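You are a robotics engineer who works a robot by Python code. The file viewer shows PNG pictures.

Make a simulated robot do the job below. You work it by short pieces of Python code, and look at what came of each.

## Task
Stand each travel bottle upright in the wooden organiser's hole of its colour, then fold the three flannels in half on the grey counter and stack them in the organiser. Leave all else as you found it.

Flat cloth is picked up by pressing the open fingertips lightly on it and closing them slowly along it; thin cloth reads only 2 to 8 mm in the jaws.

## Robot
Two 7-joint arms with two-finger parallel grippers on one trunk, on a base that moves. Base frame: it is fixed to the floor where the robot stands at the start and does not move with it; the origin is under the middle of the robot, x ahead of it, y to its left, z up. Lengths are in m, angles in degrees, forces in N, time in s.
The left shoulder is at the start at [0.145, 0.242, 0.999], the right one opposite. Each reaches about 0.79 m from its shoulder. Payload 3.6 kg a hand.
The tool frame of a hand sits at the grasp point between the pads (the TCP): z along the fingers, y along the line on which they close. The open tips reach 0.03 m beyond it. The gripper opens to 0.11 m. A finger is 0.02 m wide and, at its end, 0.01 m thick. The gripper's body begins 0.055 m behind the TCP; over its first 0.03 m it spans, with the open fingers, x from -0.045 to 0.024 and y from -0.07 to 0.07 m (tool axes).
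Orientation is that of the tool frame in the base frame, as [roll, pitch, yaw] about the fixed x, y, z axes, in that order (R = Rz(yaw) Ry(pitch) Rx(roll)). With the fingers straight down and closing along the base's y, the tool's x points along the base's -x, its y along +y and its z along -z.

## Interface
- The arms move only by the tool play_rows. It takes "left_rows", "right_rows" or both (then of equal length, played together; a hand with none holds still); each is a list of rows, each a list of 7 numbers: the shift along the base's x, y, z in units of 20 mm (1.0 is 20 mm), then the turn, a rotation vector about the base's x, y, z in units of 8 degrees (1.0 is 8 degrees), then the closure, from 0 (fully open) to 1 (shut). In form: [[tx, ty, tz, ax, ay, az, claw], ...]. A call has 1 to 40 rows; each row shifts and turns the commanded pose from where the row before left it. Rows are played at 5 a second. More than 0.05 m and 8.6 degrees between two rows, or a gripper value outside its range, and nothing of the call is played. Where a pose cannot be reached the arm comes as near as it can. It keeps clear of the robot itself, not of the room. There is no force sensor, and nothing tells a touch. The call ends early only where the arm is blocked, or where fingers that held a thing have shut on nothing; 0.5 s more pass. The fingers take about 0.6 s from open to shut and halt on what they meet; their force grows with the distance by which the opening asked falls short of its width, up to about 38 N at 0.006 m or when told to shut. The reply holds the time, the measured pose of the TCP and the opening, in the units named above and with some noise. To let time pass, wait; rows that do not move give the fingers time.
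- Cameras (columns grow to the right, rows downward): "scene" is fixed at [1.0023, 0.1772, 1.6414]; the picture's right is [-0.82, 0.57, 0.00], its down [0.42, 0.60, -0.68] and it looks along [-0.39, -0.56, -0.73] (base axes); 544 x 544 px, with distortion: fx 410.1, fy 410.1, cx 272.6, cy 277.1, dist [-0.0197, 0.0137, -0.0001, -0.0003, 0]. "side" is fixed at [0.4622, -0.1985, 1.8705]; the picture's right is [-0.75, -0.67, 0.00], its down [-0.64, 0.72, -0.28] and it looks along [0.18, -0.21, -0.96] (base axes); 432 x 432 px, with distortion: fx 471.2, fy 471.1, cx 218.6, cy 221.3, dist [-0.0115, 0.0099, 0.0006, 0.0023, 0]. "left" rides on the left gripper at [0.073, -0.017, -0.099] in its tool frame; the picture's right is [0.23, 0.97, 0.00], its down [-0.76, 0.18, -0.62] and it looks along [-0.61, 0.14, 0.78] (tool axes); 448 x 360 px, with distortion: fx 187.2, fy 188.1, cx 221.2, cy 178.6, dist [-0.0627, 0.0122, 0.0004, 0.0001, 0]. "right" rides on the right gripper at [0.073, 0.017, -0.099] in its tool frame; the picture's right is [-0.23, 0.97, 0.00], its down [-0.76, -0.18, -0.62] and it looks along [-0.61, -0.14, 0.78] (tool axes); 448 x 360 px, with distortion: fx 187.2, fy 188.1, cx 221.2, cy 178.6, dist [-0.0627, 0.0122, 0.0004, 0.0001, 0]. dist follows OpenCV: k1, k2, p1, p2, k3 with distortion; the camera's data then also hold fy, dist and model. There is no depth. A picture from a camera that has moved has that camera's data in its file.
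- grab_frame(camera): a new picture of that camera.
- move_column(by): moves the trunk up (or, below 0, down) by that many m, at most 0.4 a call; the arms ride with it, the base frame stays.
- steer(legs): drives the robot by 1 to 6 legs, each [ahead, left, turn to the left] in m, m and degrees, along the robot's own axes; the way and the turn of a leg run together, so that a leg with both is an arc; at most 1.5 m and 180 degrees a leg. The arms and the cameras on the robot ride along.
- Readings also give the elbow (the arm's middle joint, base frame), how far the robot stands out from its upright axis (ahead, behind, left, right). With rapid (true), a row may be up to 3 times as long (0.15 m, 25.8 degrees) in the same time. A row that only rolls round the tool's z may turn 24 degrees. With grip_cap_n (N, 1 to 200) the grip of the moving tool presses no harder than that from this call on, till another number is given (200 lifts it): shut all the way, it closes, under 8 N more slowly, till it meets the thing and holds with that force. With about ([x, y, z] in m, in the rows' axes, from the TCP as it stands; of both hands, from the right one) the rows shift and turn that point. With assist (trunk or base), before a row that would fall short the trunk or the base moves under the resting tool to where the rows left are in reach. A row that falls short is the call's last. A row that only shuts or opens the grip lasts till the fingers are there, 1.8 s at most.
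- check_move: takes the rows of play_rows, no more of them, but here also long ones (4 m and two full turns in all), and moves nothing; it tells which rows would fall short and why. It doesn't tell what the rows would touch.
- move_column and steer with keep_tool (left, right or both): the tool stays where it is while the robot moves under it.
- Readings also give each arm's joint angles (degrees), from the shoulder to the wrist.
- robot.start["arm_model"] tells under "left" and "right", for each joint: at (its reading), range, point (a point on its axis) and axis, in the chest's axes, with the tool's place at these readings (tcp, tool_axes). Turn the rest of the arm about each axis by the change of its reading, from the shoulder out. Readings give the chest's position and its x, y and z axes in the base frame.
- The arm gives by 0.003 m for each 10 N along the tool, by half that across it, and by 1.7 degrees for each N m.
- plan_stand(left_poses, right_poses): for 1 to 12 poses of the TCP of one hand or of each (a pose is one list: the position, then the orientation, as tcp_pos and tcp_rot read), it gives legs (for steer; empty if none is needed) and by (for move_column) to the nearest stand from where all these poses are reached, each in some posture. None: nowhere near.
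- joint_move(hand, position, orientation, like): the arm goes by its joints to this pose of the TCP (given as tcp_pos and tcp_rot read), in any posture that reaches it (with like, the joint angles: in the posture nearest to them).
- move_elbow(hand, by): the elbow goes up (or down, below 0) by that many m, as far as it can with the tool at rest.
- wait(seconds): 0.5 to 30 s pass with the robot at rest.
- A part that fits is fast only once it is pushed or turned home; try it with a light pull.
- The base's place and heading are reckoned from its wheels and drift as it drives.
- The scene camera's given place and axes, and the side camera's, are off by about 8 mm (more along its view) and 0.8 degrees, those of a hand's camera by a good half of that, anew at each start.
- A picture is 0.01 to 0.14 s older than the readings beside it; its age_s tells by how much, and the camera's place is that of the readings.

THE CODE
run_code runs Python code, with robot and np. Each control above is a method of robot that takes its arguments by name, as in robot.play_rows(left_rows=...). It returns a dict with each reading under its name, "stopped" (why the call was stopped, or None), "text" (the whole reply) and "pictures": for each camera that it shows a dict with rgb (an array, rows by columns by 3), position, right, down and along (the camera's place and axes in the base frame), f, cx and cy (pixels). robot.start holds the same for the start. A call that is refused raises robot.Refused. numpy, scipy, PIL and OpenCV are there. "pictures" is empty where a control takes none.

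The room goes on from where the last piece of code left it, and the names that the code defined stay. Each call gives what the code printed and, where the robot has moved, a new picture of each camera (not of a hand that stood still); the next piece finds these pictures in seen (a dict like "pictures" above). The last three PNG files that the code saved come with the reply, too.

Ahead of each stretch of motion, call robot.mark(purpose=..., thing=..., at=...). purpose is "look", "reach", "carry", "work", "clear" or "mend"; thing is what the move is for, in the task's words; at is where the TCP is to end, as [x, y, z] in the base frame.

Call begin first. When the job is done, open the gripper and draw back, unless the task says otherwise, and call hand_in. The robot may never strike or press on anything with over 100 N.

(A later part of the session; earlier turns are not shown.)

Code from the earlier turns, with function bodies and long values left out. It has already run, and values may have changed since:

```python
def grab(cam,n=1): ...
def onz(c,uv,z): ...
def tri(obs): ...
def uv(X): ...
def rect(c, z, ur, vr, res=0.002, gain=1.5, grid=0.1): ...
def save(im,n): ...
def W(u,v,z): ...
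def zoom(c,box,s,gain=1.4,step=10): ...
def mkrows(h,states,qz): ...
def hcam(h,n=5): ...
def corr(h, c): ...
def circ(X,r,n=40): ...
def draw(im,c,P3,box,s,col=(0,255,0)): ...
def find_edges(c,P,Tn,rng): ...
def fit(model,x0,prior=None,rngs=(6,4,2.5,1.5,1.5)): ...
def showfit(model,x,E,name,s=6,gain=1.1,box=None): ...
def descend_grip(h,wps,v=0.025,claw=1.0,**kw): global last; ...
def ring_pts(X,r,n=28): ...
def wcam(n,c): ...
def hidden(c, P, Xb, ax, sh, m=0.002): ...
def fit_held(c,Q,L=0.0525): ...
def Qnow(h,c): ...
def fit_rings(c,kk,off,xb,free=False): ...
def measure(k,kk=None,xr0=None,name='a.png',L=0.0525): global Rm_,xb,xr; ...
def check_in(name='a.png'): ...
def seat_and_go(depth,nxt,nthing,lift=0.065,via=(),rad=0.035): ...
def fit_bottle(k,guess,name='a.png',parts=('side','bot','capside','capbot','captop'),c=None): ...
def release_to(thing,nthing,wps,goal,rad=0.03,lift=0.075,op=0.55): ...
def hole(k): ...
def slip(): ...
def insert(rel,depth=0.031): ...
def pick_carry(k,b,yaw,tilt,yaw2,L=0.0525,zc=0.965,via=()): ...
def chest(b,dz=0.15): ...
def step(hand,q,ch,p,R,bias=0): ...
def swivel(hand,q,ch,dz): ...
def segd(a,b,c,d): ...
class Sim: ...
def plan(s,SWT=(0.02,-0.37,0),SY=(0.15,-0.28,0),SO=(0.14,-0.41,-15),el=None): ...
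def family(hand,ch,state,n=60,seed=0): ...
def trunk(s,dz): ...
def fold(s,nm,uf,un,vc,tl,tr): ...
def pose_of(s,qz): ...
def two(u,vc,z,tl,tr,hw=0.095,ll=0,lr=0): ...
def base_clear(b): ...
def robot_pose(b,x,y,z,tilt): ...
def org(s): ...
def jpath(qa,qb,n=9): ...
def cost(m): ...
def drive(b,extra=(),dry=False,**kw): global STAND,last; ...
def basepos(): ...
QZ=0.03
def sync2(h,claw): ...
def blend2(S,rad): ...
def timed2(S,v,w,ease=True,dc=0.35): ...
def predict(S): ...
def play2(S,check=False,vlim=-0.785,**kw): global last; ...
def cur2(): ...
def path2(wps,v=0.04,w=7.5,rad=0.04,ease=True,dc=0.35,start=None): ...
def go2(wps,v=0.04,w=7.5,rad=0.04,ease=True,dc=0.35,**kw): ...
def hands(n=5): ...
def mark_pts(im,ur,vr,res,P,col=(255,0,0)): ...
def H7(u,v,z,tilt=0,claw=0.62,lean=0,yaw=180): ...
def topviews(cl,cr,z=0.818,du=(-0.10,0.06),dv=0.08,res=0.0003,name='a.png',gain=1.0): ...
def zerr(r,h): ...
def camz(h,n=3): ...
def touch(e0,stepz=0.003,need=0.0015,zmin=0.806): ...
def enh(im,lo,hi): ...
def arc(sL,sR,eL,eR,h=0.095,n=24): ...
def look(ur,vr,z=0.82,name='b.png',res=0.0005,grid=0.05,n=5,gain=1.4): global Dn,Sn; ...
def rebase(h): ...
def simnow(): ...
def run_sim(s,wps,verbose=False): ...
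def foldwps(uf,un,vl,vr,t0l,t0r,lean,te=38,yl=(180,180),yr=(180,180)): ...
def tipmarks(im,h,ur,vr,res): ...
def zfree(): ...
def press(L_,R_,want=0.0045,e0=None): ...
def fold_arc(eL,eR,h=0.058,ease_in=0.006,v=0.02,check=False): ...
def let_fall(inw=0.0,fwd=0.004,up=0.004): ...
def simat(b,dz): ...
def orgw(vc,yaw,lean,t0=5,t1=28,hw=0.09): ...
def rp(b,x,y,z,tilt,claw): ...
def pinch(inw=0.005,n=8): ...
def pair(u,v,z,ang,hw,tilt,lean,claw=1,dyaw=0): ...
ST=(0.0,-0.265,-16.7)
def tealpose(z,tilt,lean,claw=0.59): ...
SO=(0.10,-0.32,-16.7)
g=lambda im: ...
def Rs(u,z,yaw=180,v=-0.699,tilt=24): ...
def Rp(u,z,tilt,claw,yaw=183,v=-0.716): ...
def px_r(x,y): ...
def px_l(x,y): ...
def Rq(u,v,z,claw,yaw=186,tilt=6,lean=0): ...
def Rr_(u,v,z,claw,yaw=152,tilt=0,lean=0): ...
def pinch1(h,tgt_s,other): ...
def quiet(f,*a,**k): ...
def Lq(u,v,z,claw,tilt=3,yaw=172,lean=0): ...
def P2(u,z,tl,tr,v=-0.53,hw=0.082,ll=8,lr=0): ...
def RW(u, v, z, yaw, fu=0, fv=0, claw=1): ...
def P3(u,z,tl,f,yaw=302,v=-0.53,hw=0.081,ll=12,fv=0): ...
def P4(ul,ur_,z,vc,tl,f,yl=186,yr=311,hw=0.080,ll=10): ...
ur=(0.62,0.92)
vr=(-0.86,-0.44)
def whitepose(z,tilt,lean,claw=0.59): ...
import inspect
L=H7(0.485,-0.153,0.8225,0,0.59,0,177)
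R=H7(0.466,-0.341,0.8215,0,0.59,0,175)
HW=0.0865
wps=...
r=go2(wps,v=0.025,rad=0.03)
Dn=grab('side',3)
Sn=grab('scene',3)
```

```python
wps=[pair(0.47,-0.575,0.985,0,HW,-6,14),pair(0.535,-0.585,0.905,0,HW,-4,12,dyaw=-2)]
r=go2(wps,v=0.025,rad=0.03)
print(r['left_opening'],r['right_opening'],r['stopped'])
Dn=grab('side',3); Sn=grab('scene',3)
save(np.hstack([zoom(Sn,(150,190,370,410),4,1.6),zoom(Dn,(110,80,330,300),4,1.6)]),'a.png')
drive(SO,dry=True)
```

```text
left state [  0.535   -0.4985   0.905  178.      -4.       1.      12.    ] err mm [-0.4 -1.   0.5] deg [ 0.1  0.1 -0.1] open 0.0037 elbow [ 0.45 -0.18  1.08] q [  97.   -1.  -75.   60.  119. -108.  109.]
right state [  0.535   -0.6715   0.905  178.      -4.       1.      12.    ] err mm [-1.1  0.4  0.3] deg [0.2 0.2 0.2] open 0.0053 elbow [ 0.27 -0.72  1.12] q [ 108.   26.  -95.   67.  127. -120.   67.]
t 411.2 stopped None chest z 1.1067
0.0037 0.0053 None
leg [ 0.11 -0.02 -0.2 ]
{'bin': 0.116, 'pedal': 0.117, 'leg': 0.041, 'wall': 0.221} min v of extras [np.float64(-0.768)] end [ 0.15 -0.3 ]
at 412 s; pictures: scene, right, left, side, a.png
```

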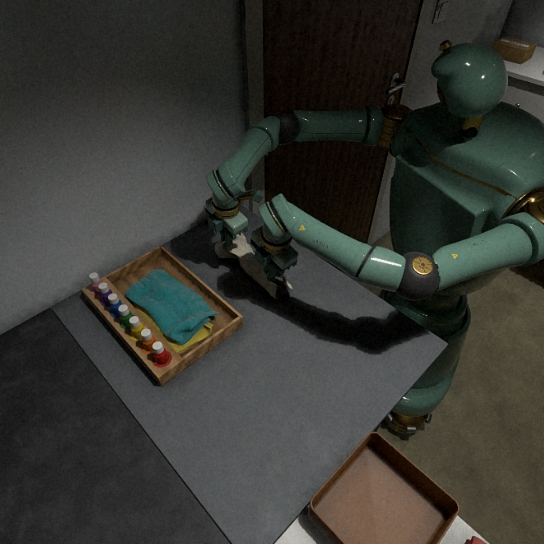

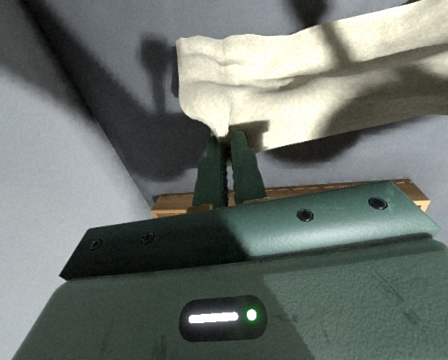

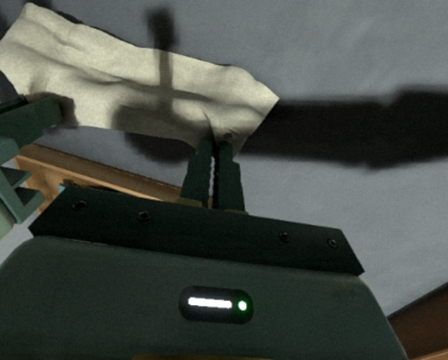

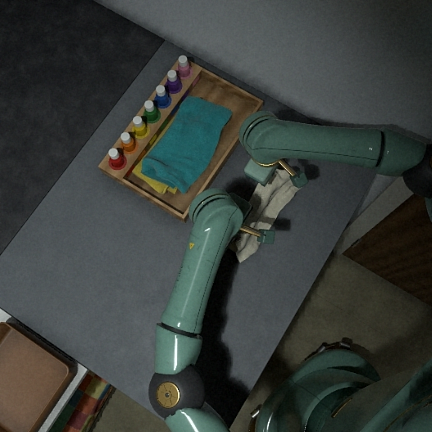

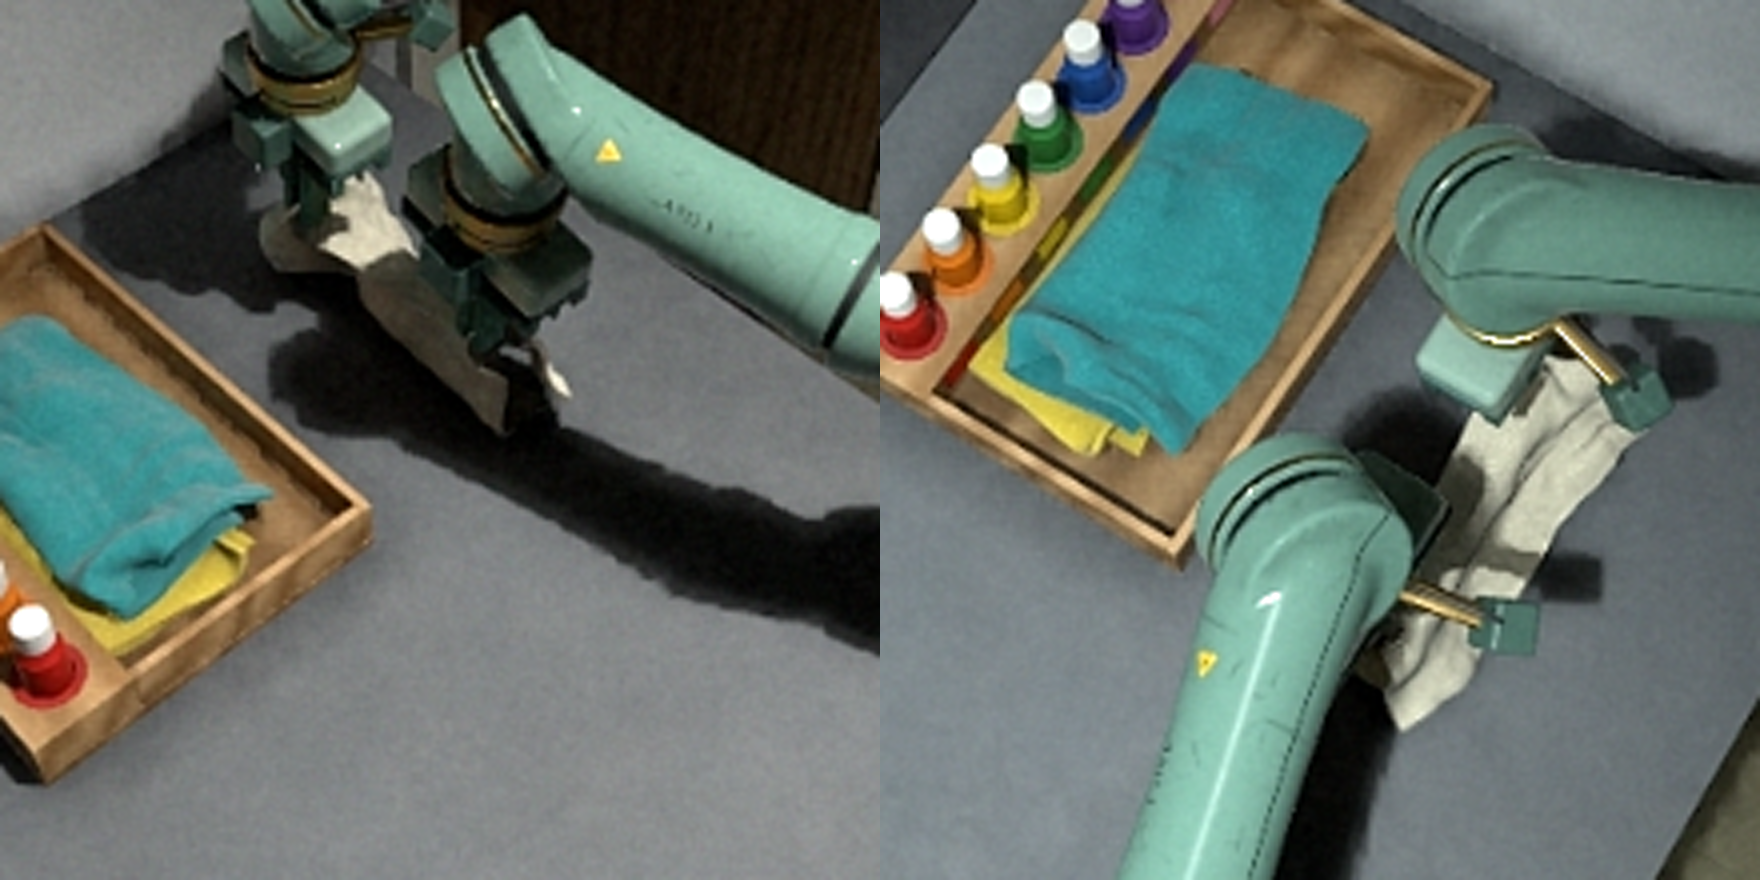

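```python
r=drive(SO)
for h in('left','right'): sync2(h,1.0)
print(cur2().round(3))
Dn=grab('side',3); Sn=grab('scene',3)
save(np.hstack([zoom(Sn,(110,190,330,410),4,1.6),zoom(Dn,(90,50,310,270),4,1.6)]),'a.png')
```

```text
leg [ 0.11 -0.02 -0.2 ]
{'bin': 0.116, 'pedal': 0.117, 'leg': 0.041, 'wall': 0.221} min v of extras [np.float64(-0.768)] end [ 0.15 -0.3 ]
base [  0.098  -0.32  -16.9  ] stopped None t 414.2
left [ 0.635 -0.545  0.935] [-168.1, -3.6, -173.9] 0.0037 elbow [ 0.55 -0.24  1.08]
right [ 0.634 -0.717  0.935] [-168.2, -3.7, -173.7] 0.0053 elbow [ 0.37 -0.77  1.12]
[  0.633  -0.551   0.906 177.708  -4.161   1.     11.886   0.631  -0.723   0.906 177.917  -4.214   1.     11.783]
at 414 s; pictures: scene, right, left, side, a.png
```

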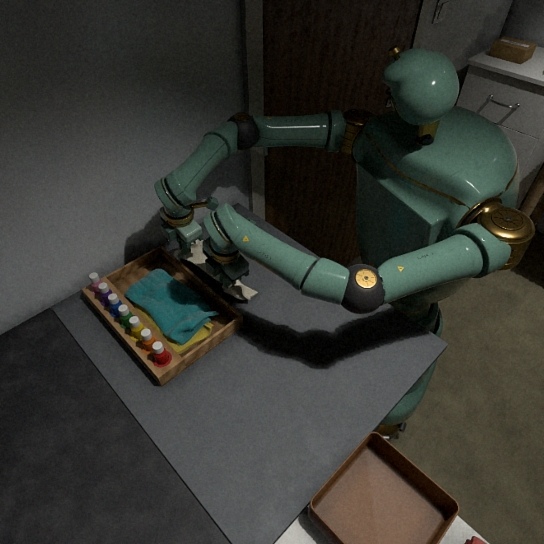

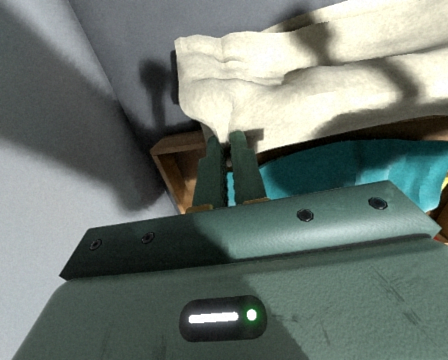

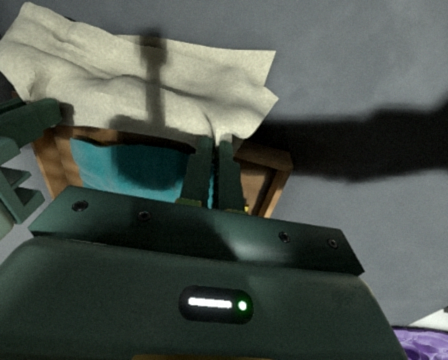

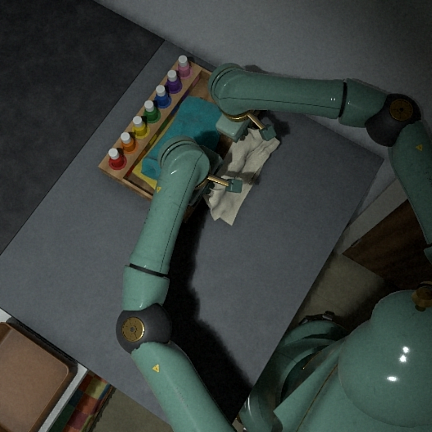

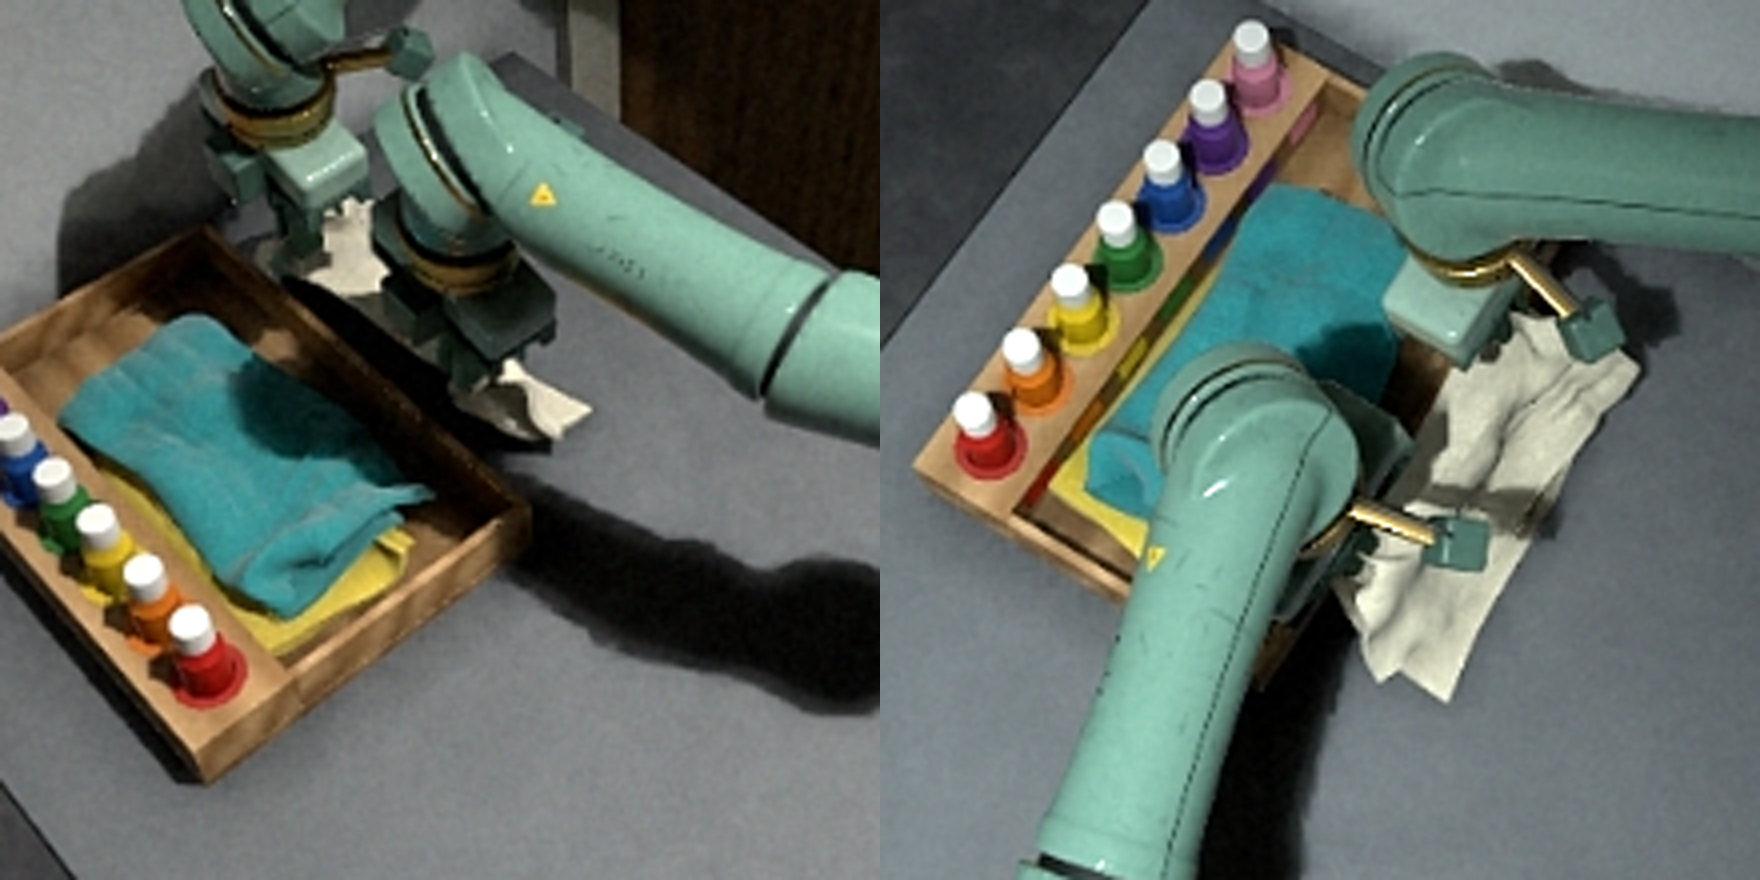

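```python
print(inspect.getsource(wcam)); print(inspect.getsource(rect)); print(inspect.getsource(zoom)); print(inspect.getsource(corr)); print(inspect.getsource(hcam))
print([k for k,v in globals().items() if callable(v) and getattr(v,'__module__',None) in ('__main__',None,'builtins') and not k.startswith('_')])
Dn=grab('side',8); Sn=grab('scene',8)
cl,cr=hands(5)
save(np.hstack([zoom(Sn,(170,220,280,330),8,1.7),zoom(Dn,(185,115,295,235),7.33,1.5)[:880]]) if False else zoom(Sn,(170,220,280,330),8,1.7),'a.png')
save(zoom(Dn,(185,115,295,235),8,1.4),'b.png')
save(np.vstack([zoom(cl,(0,0,320,180),4,1.1),zoom(cr,(128,0,448,180),4,1.1)]),'c.png')
```

```text
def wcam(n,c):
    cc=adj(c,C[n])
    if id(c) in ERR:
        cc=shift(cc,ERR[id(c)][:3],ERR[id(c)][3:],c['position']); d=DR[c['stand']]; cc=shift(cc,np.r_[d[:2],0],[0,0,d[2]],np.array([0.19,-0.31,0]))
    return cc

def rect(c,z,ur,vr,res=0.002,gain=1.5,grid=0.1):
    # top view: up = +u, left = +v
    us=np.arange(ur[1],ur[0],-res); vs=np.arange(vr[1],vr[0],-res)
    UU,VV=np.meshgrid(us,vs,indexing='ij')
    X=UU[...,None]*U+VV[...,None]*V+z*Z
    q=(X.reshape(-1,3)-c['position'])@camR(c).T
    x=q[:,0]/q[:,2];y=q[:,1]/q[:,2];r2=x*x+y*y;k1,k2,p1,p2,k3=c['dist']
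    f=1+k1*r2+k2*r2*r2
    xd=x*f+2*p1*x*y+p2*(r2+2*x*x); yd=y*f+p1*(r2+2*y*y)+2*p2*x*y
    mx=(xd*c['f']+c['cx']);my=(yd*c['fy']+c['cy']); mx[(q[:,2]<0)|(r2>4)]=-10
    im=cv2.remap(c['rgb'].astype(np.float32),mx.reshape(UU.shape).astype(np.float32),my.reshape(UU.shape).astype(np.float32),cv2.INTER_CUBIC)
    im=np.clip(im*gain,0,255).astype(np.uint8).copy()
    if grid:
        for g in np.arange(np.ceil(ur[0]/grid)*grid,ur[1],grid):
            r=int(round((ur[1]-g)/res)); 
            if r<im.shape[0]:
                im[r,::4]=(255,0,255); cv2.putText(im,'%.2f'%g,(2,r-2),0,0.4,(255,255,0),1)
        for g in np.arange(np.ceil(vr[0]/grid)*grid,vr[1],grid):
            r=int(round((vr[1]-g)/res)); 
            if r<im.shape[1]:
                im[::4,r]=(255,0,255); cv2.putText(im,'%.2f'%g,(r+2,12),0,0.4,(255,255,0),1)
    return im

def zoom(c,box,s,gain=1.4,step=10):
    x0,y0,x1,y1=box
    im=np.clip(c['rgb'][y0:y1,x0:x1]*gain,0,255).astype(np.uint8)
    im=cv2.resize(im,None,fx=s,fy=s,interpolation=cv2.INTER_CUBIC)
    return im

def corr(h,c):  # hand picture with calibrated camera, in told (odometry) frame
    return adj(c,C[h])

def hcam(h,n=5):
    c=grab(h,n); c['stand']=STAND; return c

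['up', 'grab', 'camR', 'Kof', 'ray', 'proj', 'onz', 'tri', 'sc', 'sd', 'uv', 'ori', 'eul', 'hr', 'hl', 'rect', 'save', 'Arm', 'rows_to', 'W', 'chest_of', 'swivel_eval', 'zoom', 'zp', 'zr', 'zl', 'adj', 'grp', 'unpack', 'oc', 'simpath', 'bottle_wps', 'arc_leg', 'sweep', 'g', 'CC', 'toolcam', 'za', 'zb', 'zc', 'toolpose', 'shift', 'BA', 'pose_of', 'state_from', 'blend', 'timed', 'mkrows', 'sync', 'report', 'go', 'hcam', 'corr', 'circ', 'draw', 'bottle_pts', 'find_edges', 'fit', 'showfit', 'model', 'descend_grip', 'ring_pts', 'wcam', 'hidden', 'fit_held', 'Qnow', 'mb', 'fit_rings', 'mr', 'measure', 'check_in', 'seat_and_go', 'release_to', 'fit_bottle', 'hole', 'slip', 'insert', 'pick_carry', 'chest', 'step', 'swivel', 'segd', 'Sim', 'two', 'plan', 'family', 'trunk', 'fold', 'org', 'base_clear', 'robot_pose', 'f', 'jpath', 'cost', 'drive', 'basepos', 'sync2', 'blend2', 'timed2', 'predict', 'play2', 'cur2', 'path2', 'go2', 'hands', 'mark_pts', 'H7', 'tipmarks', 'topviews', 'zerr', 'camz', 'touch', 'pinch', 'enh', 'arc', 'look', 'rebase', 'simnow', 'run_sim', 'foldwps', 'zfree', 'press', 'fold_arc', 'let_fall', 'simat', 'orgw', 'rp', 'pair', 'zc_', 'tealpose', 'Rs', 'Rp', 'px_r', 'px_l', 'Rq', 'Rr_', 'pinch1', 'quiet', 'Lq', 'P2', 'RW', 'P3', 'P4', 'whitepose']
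at 414 s; pictures: a.png, b.png, c.png
```

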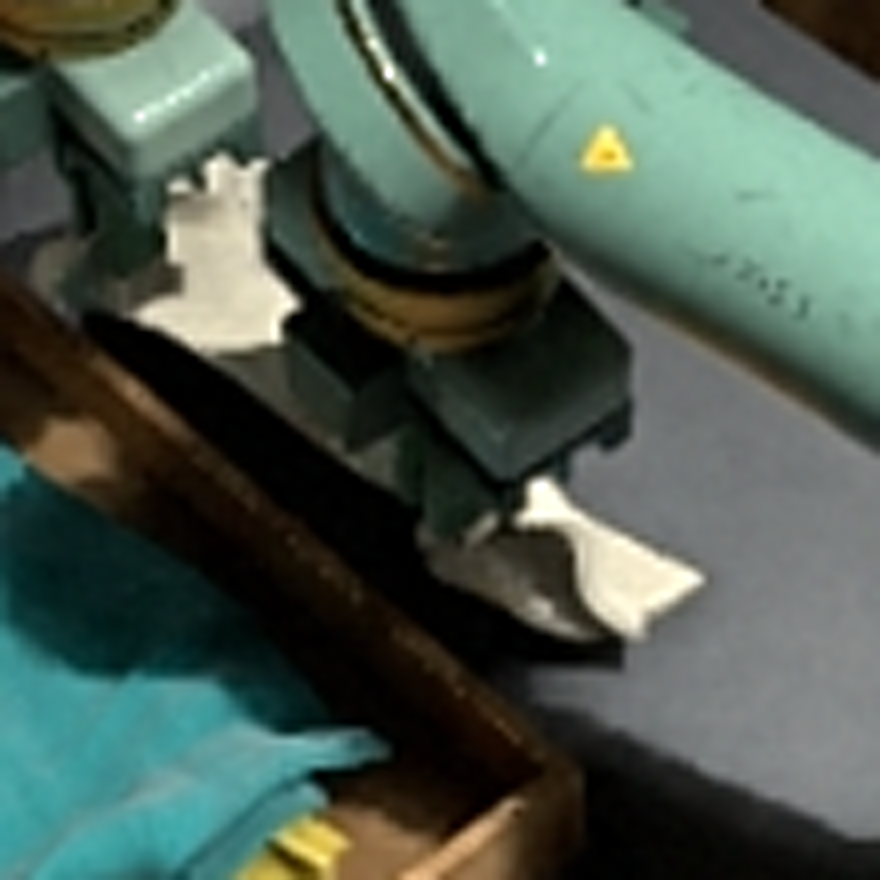

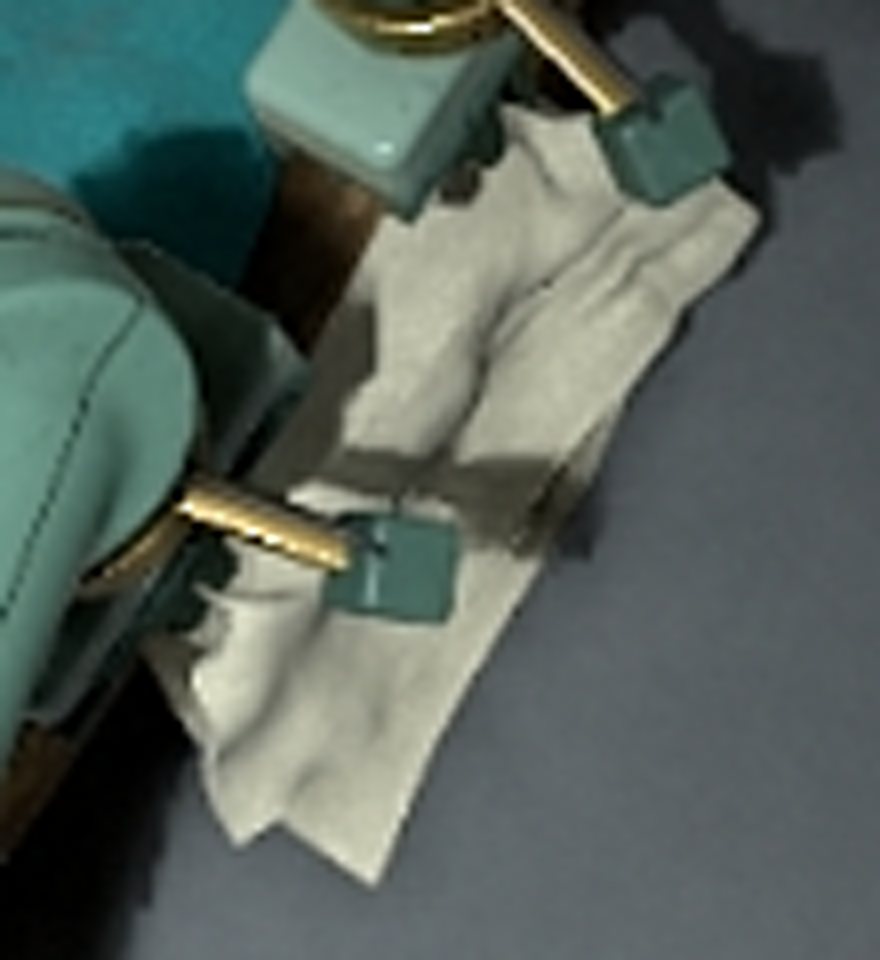

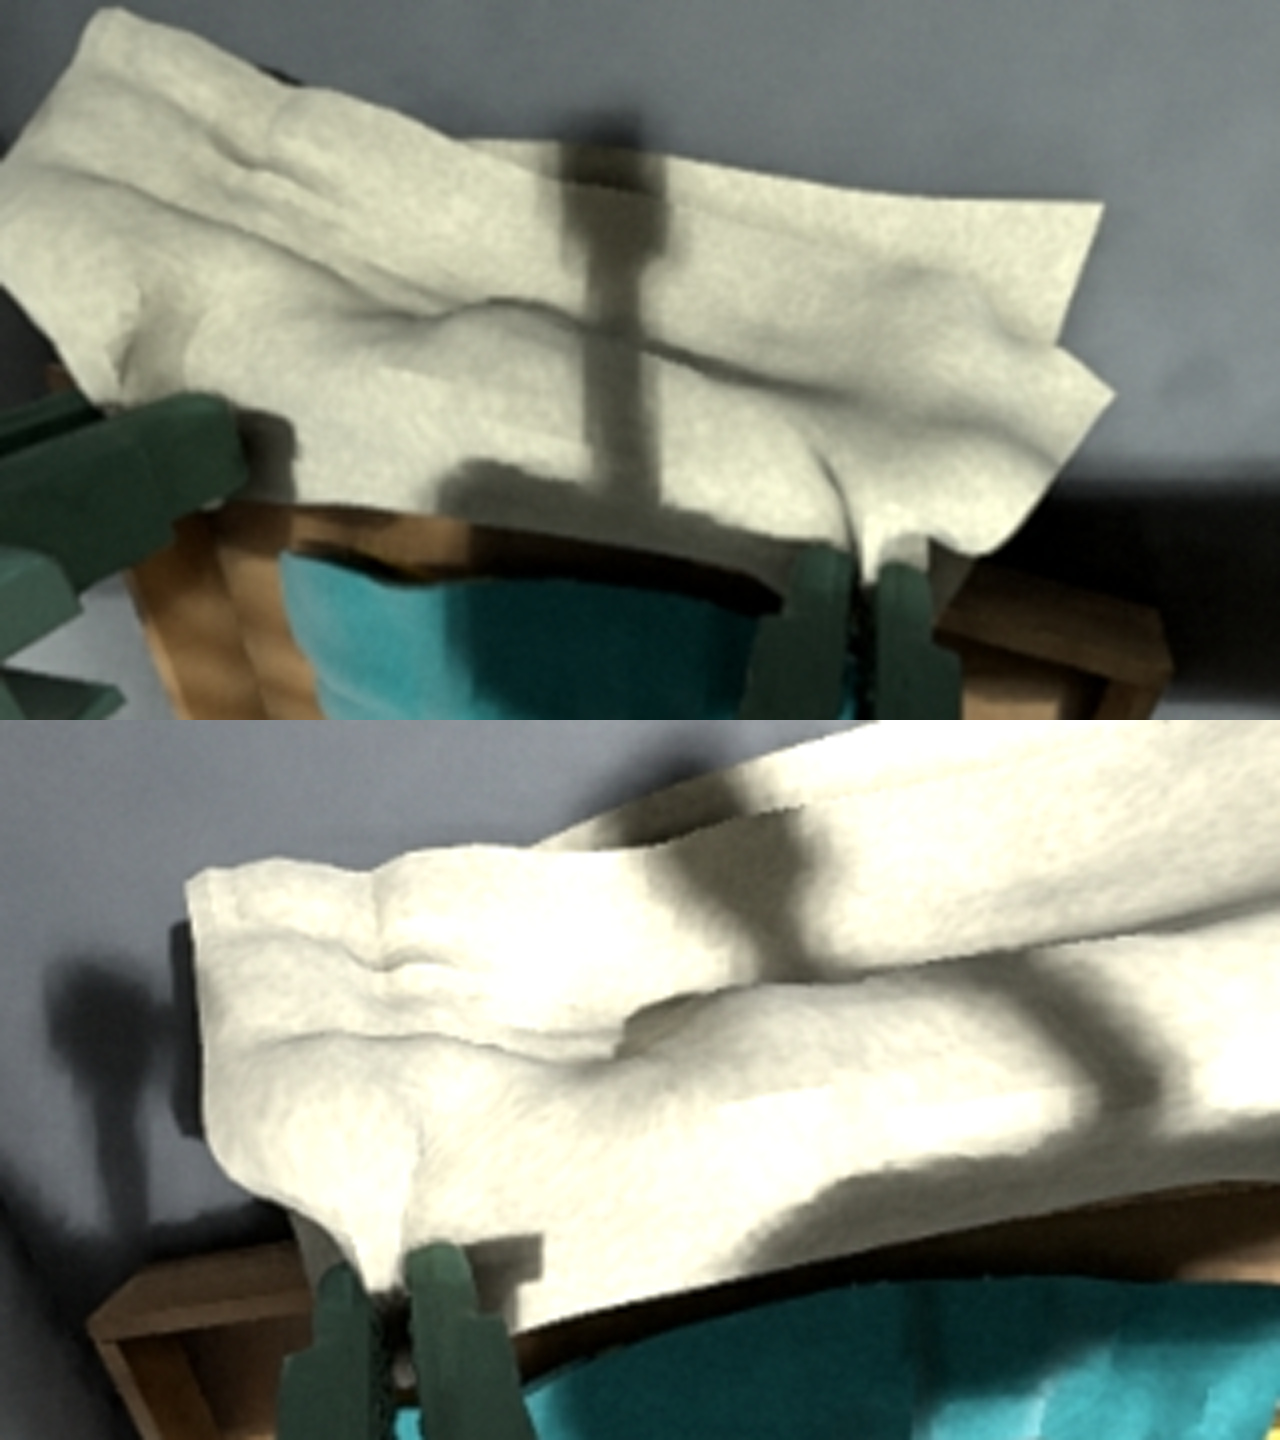

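```python
sdc=wcam('side',Dn); scc=wcam('scene',Sn)
o=np.array([-0.45,-0.45])
def T(*obs):
    X=tri(*[(c,np.array(p)+o) for c,p in obs])
    return X
try:
    print('TL',T((sdc,(214.75,221.0)),(scc,(250,299.75)),(cl,(278.75,98.75))))
except Exception as e: print(e)
```

```text
tri() takes 1 positional argument but 3 were given
at 414 s; pictures: none, as the robot has not moved
```

```python
def T(*obs):
    X,res=tri([(c,np.array(p)+o) for c,p in obs]); return uv(X).round(4),np.round(res,4)
print('TL',T((sdc,(214.75,221.0)),(scc,(250,299.75)),(cl,(278.75,98.75))))
print('TL2',T((sdc,(214.75,221.0)),(scc,(250,299.75))))
print('BL',T((sdc,(231.9,225.75)),(scc,(258.25,292.25)),(cl,(276,50.75))))
print('BL2',T((sdc,(231.9,225.75)),(scc,(258.25,292.25))))
print('TR',T((sdc,(280.25,141.9)),(cr,(174.75,40.5)),(cl,(26,2))))
print('TR2',T((cr,(174.75,40.5)),(cl,(26,2))))
```

```text
TL (array([ 0.5948, -0.5069,  0.8334]), array([0.0013, 0.0014, 0.0006]))
TL2 (array([ 0.5944, -0.5077,  0.8321]), array([0.0013, 0.0013]))
BL (array([ 0.5554, -0.5211,  0.8198]), array([0.0005, 0.0003, 0.0005]))
BL2 (array([ 0.5556, -0.5205,  0.8206]), array([0.0001, 0.0001]))
TR (array([ 0.5577, -0.7488,  0.865 ]), array([0.006 , 0.0069, 0.0014]))
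TR2 (array([ 0.5549, -0.7596,  0.8548]), array([0.0019, 0.0019]))
at 414 s; pictures: none, as the robot has not moved
```

```python
for p in [(1104,203),(900,196),(700,163),(560,141),(455,140)]:
    print(p, uv(onz(cl,np.array(p)/4+o,0.821)).round(3))
for p in [(878,722),(700,782),(530,848),(172,930),(172,1130)]:
    print(p, uv(onz(cr,np.array([128+p[0]/4,(p[1]-720)/4])+o,0.821)).round(3))
```

```text
(1104, 203) [ 0.555 -0.522  0.821]
(900, 196) [ 0.563 -0.571  0.821]
(700, 163) [ 0.565 -0.624  0.821]
(560, 141) [ 0.566 -0.663  0.821]
(455, 140) [ 0.57  -0.695  0.821]
(878, 722) [ 0.562 -0.624  0.821]
(700, 782) [ 0.563 -0.657  0.821]
(530, 848) [ 0.565 -0.693  0.821]
(172, 930) [ 0.558 -0.783  0.821]
(172, 1130) [ 0.605 -0.804  0.821]
at 414 s; pictures: none, as the robot has not moved
```

```python
VC=-0.642; HW=0.086
wps=[pair(0.68,VC,0.912,0,HW,4,14,dyaw=-3),pair(0.73,VC,0.92,0,HW,12,15,dyaw=-3),pair(0.768,VC,0.928,0,HW,20,15,dyaw=-3)]
rest=[pair(0.785,VC,0.925,0,HW,24,15,dyaw=-3),pair(0.79,VC,0.89,0,HW,26,13,dyaw=-3),pair(0.785,VC,0.865,0,HW,26,12,dyaw=-3)]
s=simnow(); print(run_sim(s,wps+rest,True))
S=path2(wps+rest,v=0.03); rl,_,_=mkrows('left',S[:,:7],QZ); rr,_,_=mkrows('right',S[:,7:],QZ)
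ck=robot.check_move(left_rows=rl,right_rows=rr)['text']; print(ck)
if 'fall short' not in ck:
    r=go2(wps,v=0.018,rad=0.03)
    Dn=grab('side',5); Sn=grab('scene',5); cl,cr=hands(3)
    save(np.hstack([zoom(Sn,(80,210,260,390),5,1.7),zoom(Dn,(100,60,280,240),5,1.5)]),'a.png')
    save(np.vstack([zoom(cl,(0,0,320,180),4,1.1),zoom(cr,(128,0,448,180),4,1.1)]),'c.png')
```

```text
e0.000 vmin -0.77 | el [ 0.56 -0.24  1.08] q [  98    0  -75   59  109 -103  103] | el [ 0.39 -0.76  1.12] q [ 107   22  -92   62  115 -113   62] arms 0.17
          e0.000 vmin -0.77 | el [ 0.56 -0.24  1.09] q [ 99  -1 -74  53 100 -97  97] | el [ 0.4  -0.73  1.11] q [ 106   17  -89   52  104 -104   52] arms 0.17
          e0.000 vmin -0.77 | el [ 0.55 -0.25  1.09] q [100  -2 -76  49  92 -91  94] | el [ 0.41 -0.72  1.11] q [105  15 -87  48  96 -93  46] arms 0.17
          e0.000 vmin -0.77 | el [ 0.55 -0.25  1.09] q [100  -3 -77  48  88 -87  93] | el [ 0.41 -0.72  1.11] q [104  14 -87  46  92 -87  43] arms 0.17
          e0.000 vmin -0.77 | el [ 0.55 -0.26  1.07] q [ 97  -4 -80  45  83 -83  92] | el [ 0.41 -0.72  1.09] q [100  15 -87  46  89 -80  41] arms 0.17
          e0.000 vmin -0.77 | el [ 0.55 -0.26  1.06] q [ 95  -4 -81  45  81 -82  93] | el [ 0.4  -0.73  1.07] q [ 98  16 -87  48  87 -78  42] arms 0.17
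(np.float64(0.00019190884507209237), np.float64(-0.7652742095380897), np.float64(18.605487239804123), np.float64(1.060894082038449))
every row is in reach
left state [  0.768  -0.556   0.928 177.     20.      1.     15.   ] err mm [ 0.1 -0.1 -0.3] deg [0.3 0.1 0.1] open 0.0037 elbow [ 0.55 -0.25  1.09] q [100.  -4. -76.  46.  92. -91.  93.]
right state [  0.768  -0.728   0.928 177.     20.      1.     15.   ] err mm [ 0.3  0.3 -0.5] deg [0.  0.2 0.1] open 0.0053 elbow [ 0.41 -0.71  1.11] q [104.  14. -87.  46.  96. -93.  44.]
t 416.8 stopped None chest z 1.1068
at 417 s; pictures: scene, right, left, side, a.png, c.png
```

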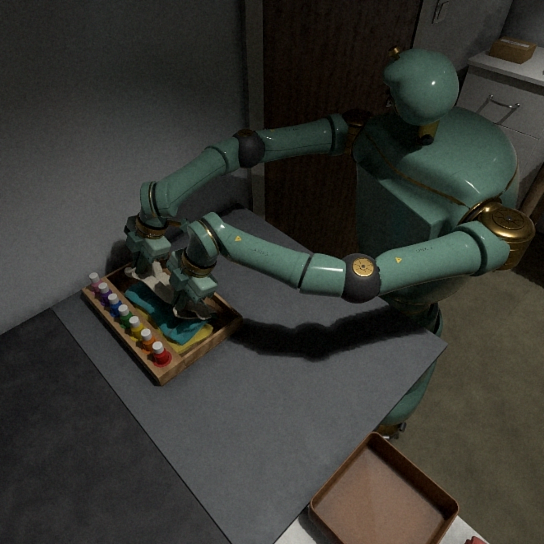

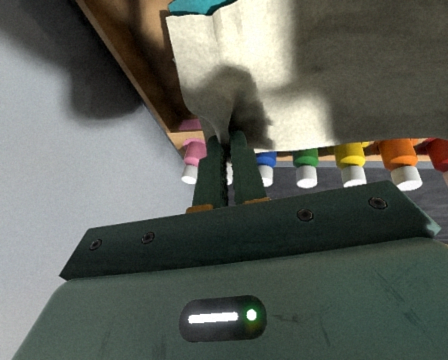

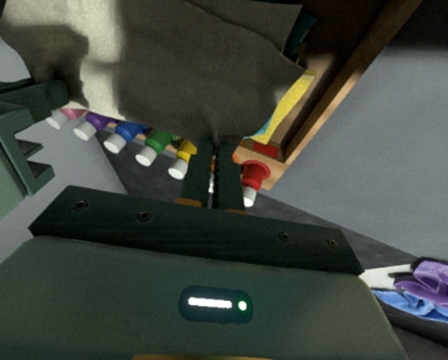

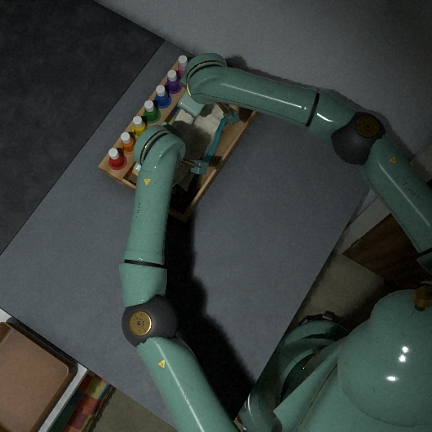

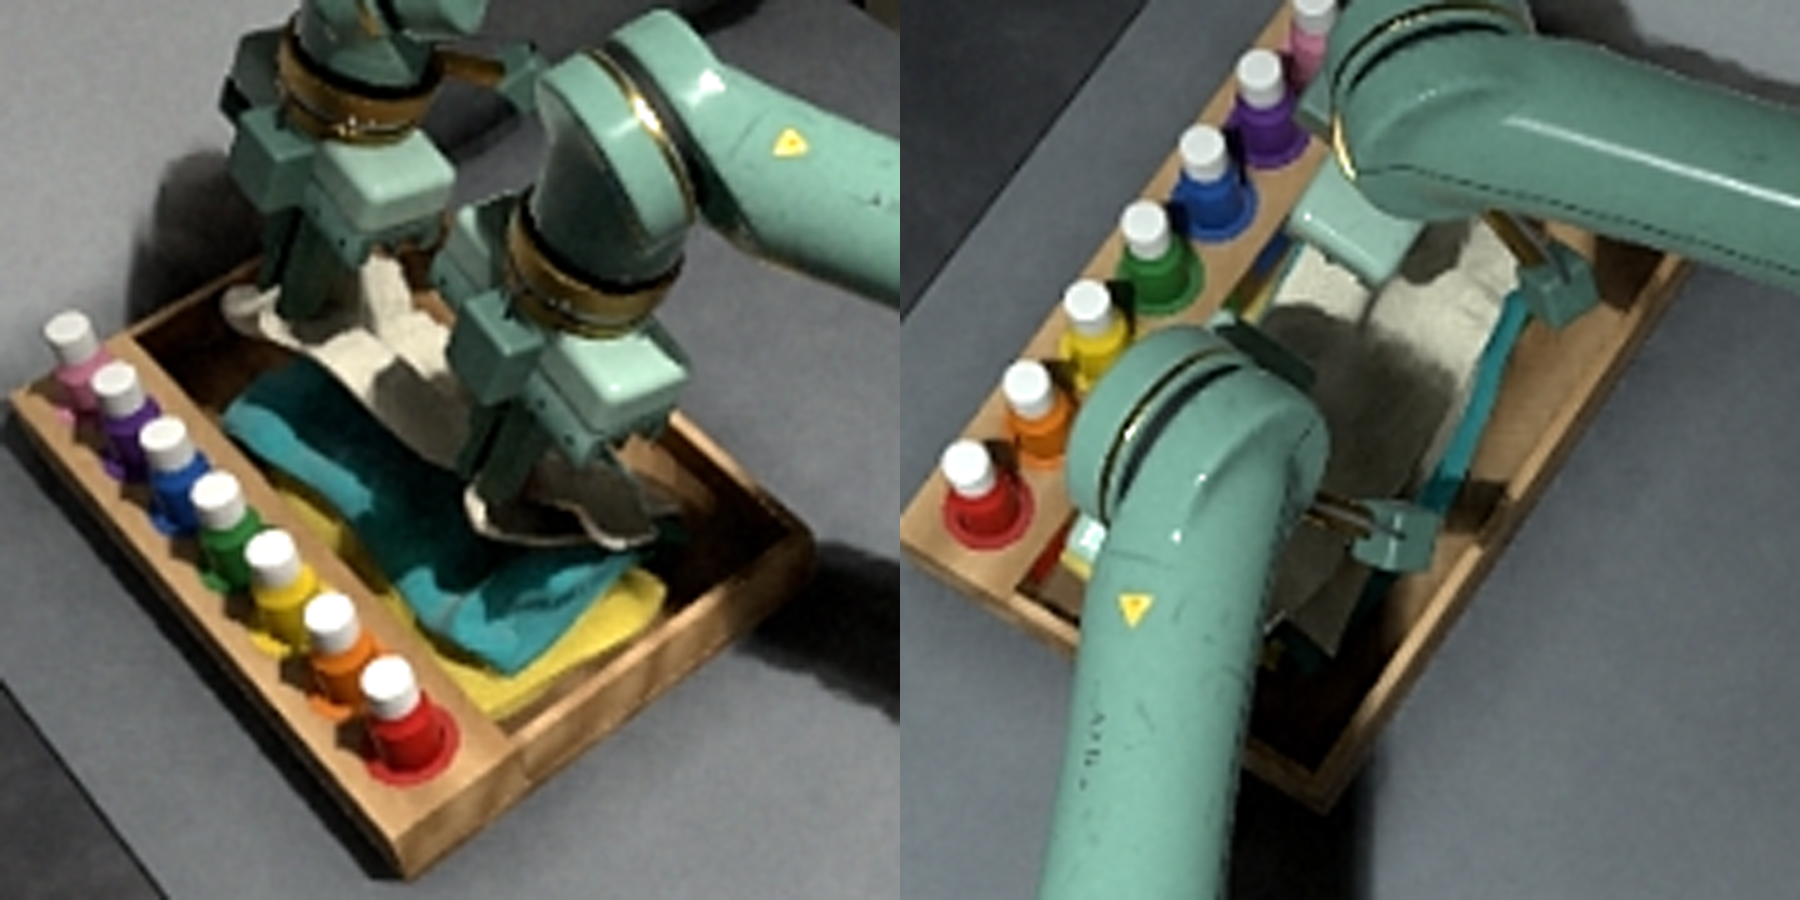

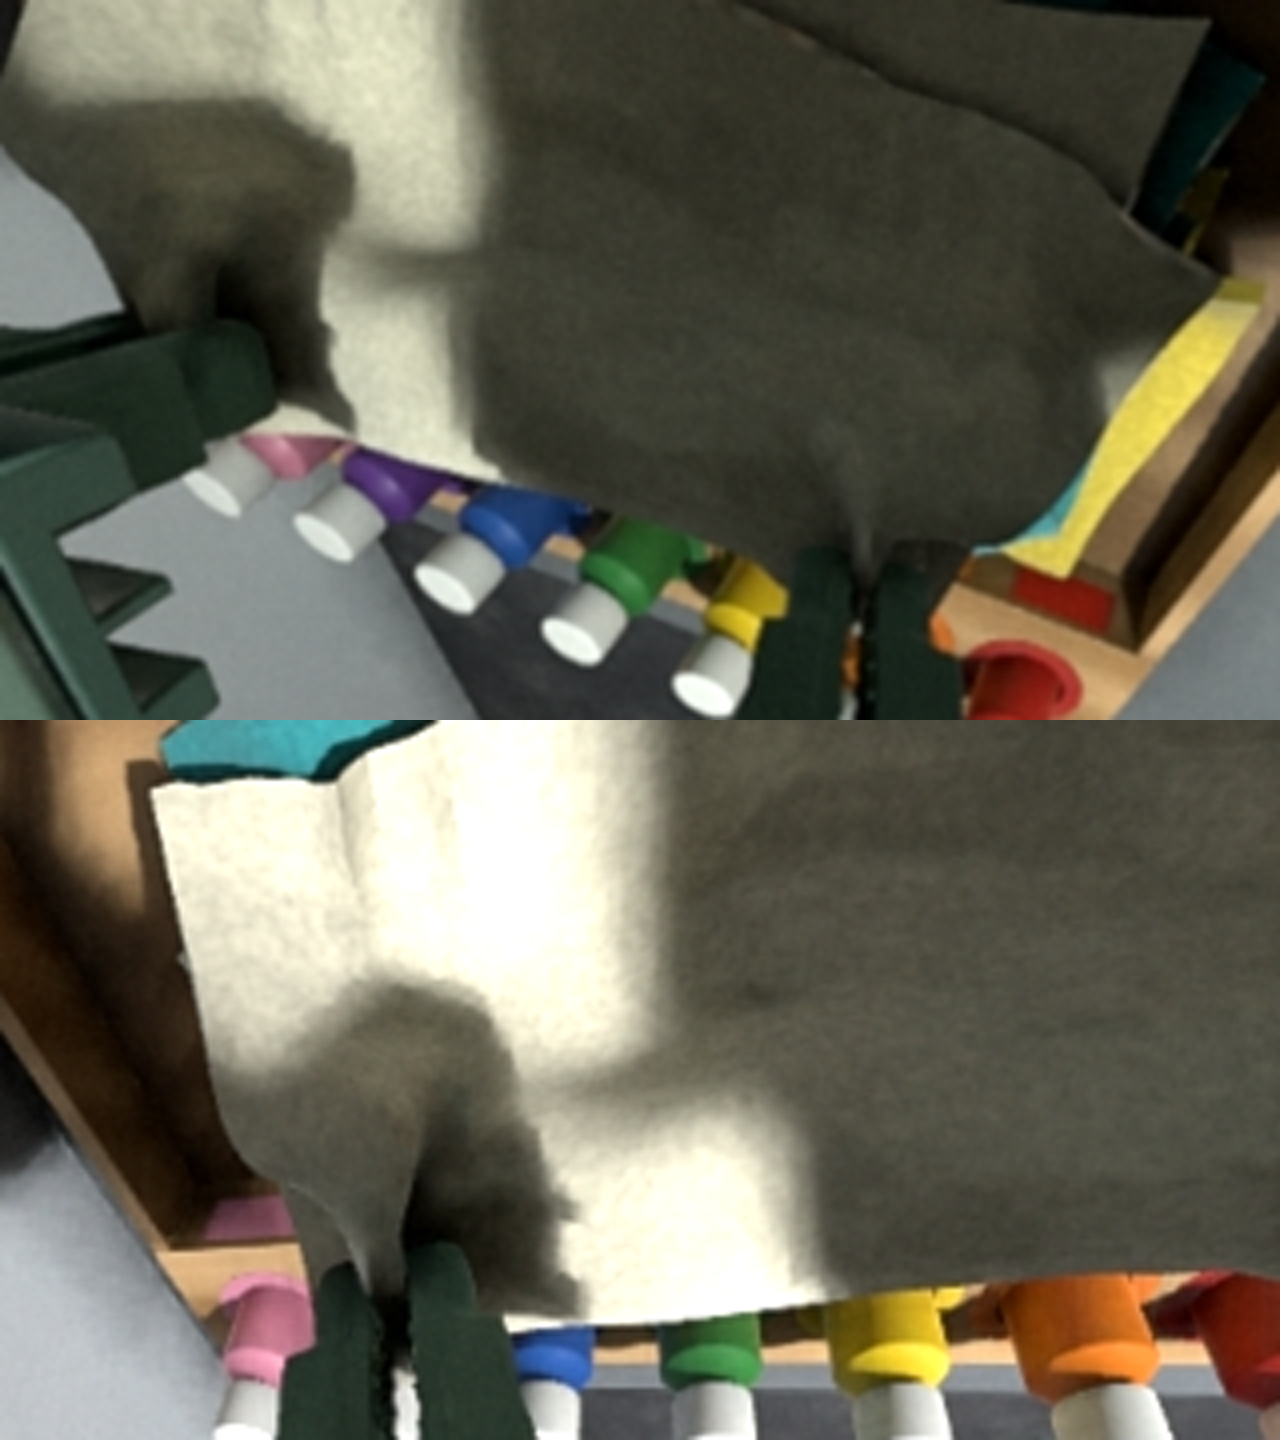

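```python
sdc=wcam('side',Dn); scc=wcam('scene',Sn)
print('BL',T((sdc,(186.4,191)),(scc,(217,312.4)),(cl,(302.5,4.5))))
print('TL',T((scc,(210.4,317.6)),(cl,(306.25,70))))
for z in (0.84,0.85,0.86,0.87):
    print(z,'TR',uv(onz(cr,np.array([166,17.5])+o,z)).round(3),'bot',uv(onz(cr,np.array([172.5,59.25])+o,z)).round(3),'teal',uv(onz(cr,np.array([168,6])+o,z)).round(3))
Dn=grab('side',10); Sn=grab('scene',10)
save(np.hstack([zoom(Sn,(110,245,230,355),8,2.0),zoom(Dn,(150,90,260,200),8,1.7)]),'a.png')
look(ur,vr,z=0.85)
```

```text
BL (array([ 0.6864, -0.5309,  0.8407]), array([0.001 , 0.001 , 0.0006]))
TL (array([ 0.7169, -0.5115,  0.8651]), array([0.0008, 0.0008]))
0.84 TR [ 0.706 -0.78   0.84 ] bot [ 0.739 -0.792  0.84 ] teal [ 0.699 -0.775  0.84 ]
0.85 TR [ 0.703 -0.775  0.85 ] bot [ 0.734 -0.786  0.85 ] teal [ 0.697 -0.77   0.85 ]
0.86 TR [ 0.7  -0.77  0.86] bot [ 0.73 -0.78  0.86] teal [ 0.695 -0.765  0.86 ]
0.87 TR [ 0.698 -0.764  0.87 ] bot [ 0.725 -0.774  0.87 ] teal [ 0.692 -0.76   0.87 ]
at 417 s; pictures: a.png, b.png
```

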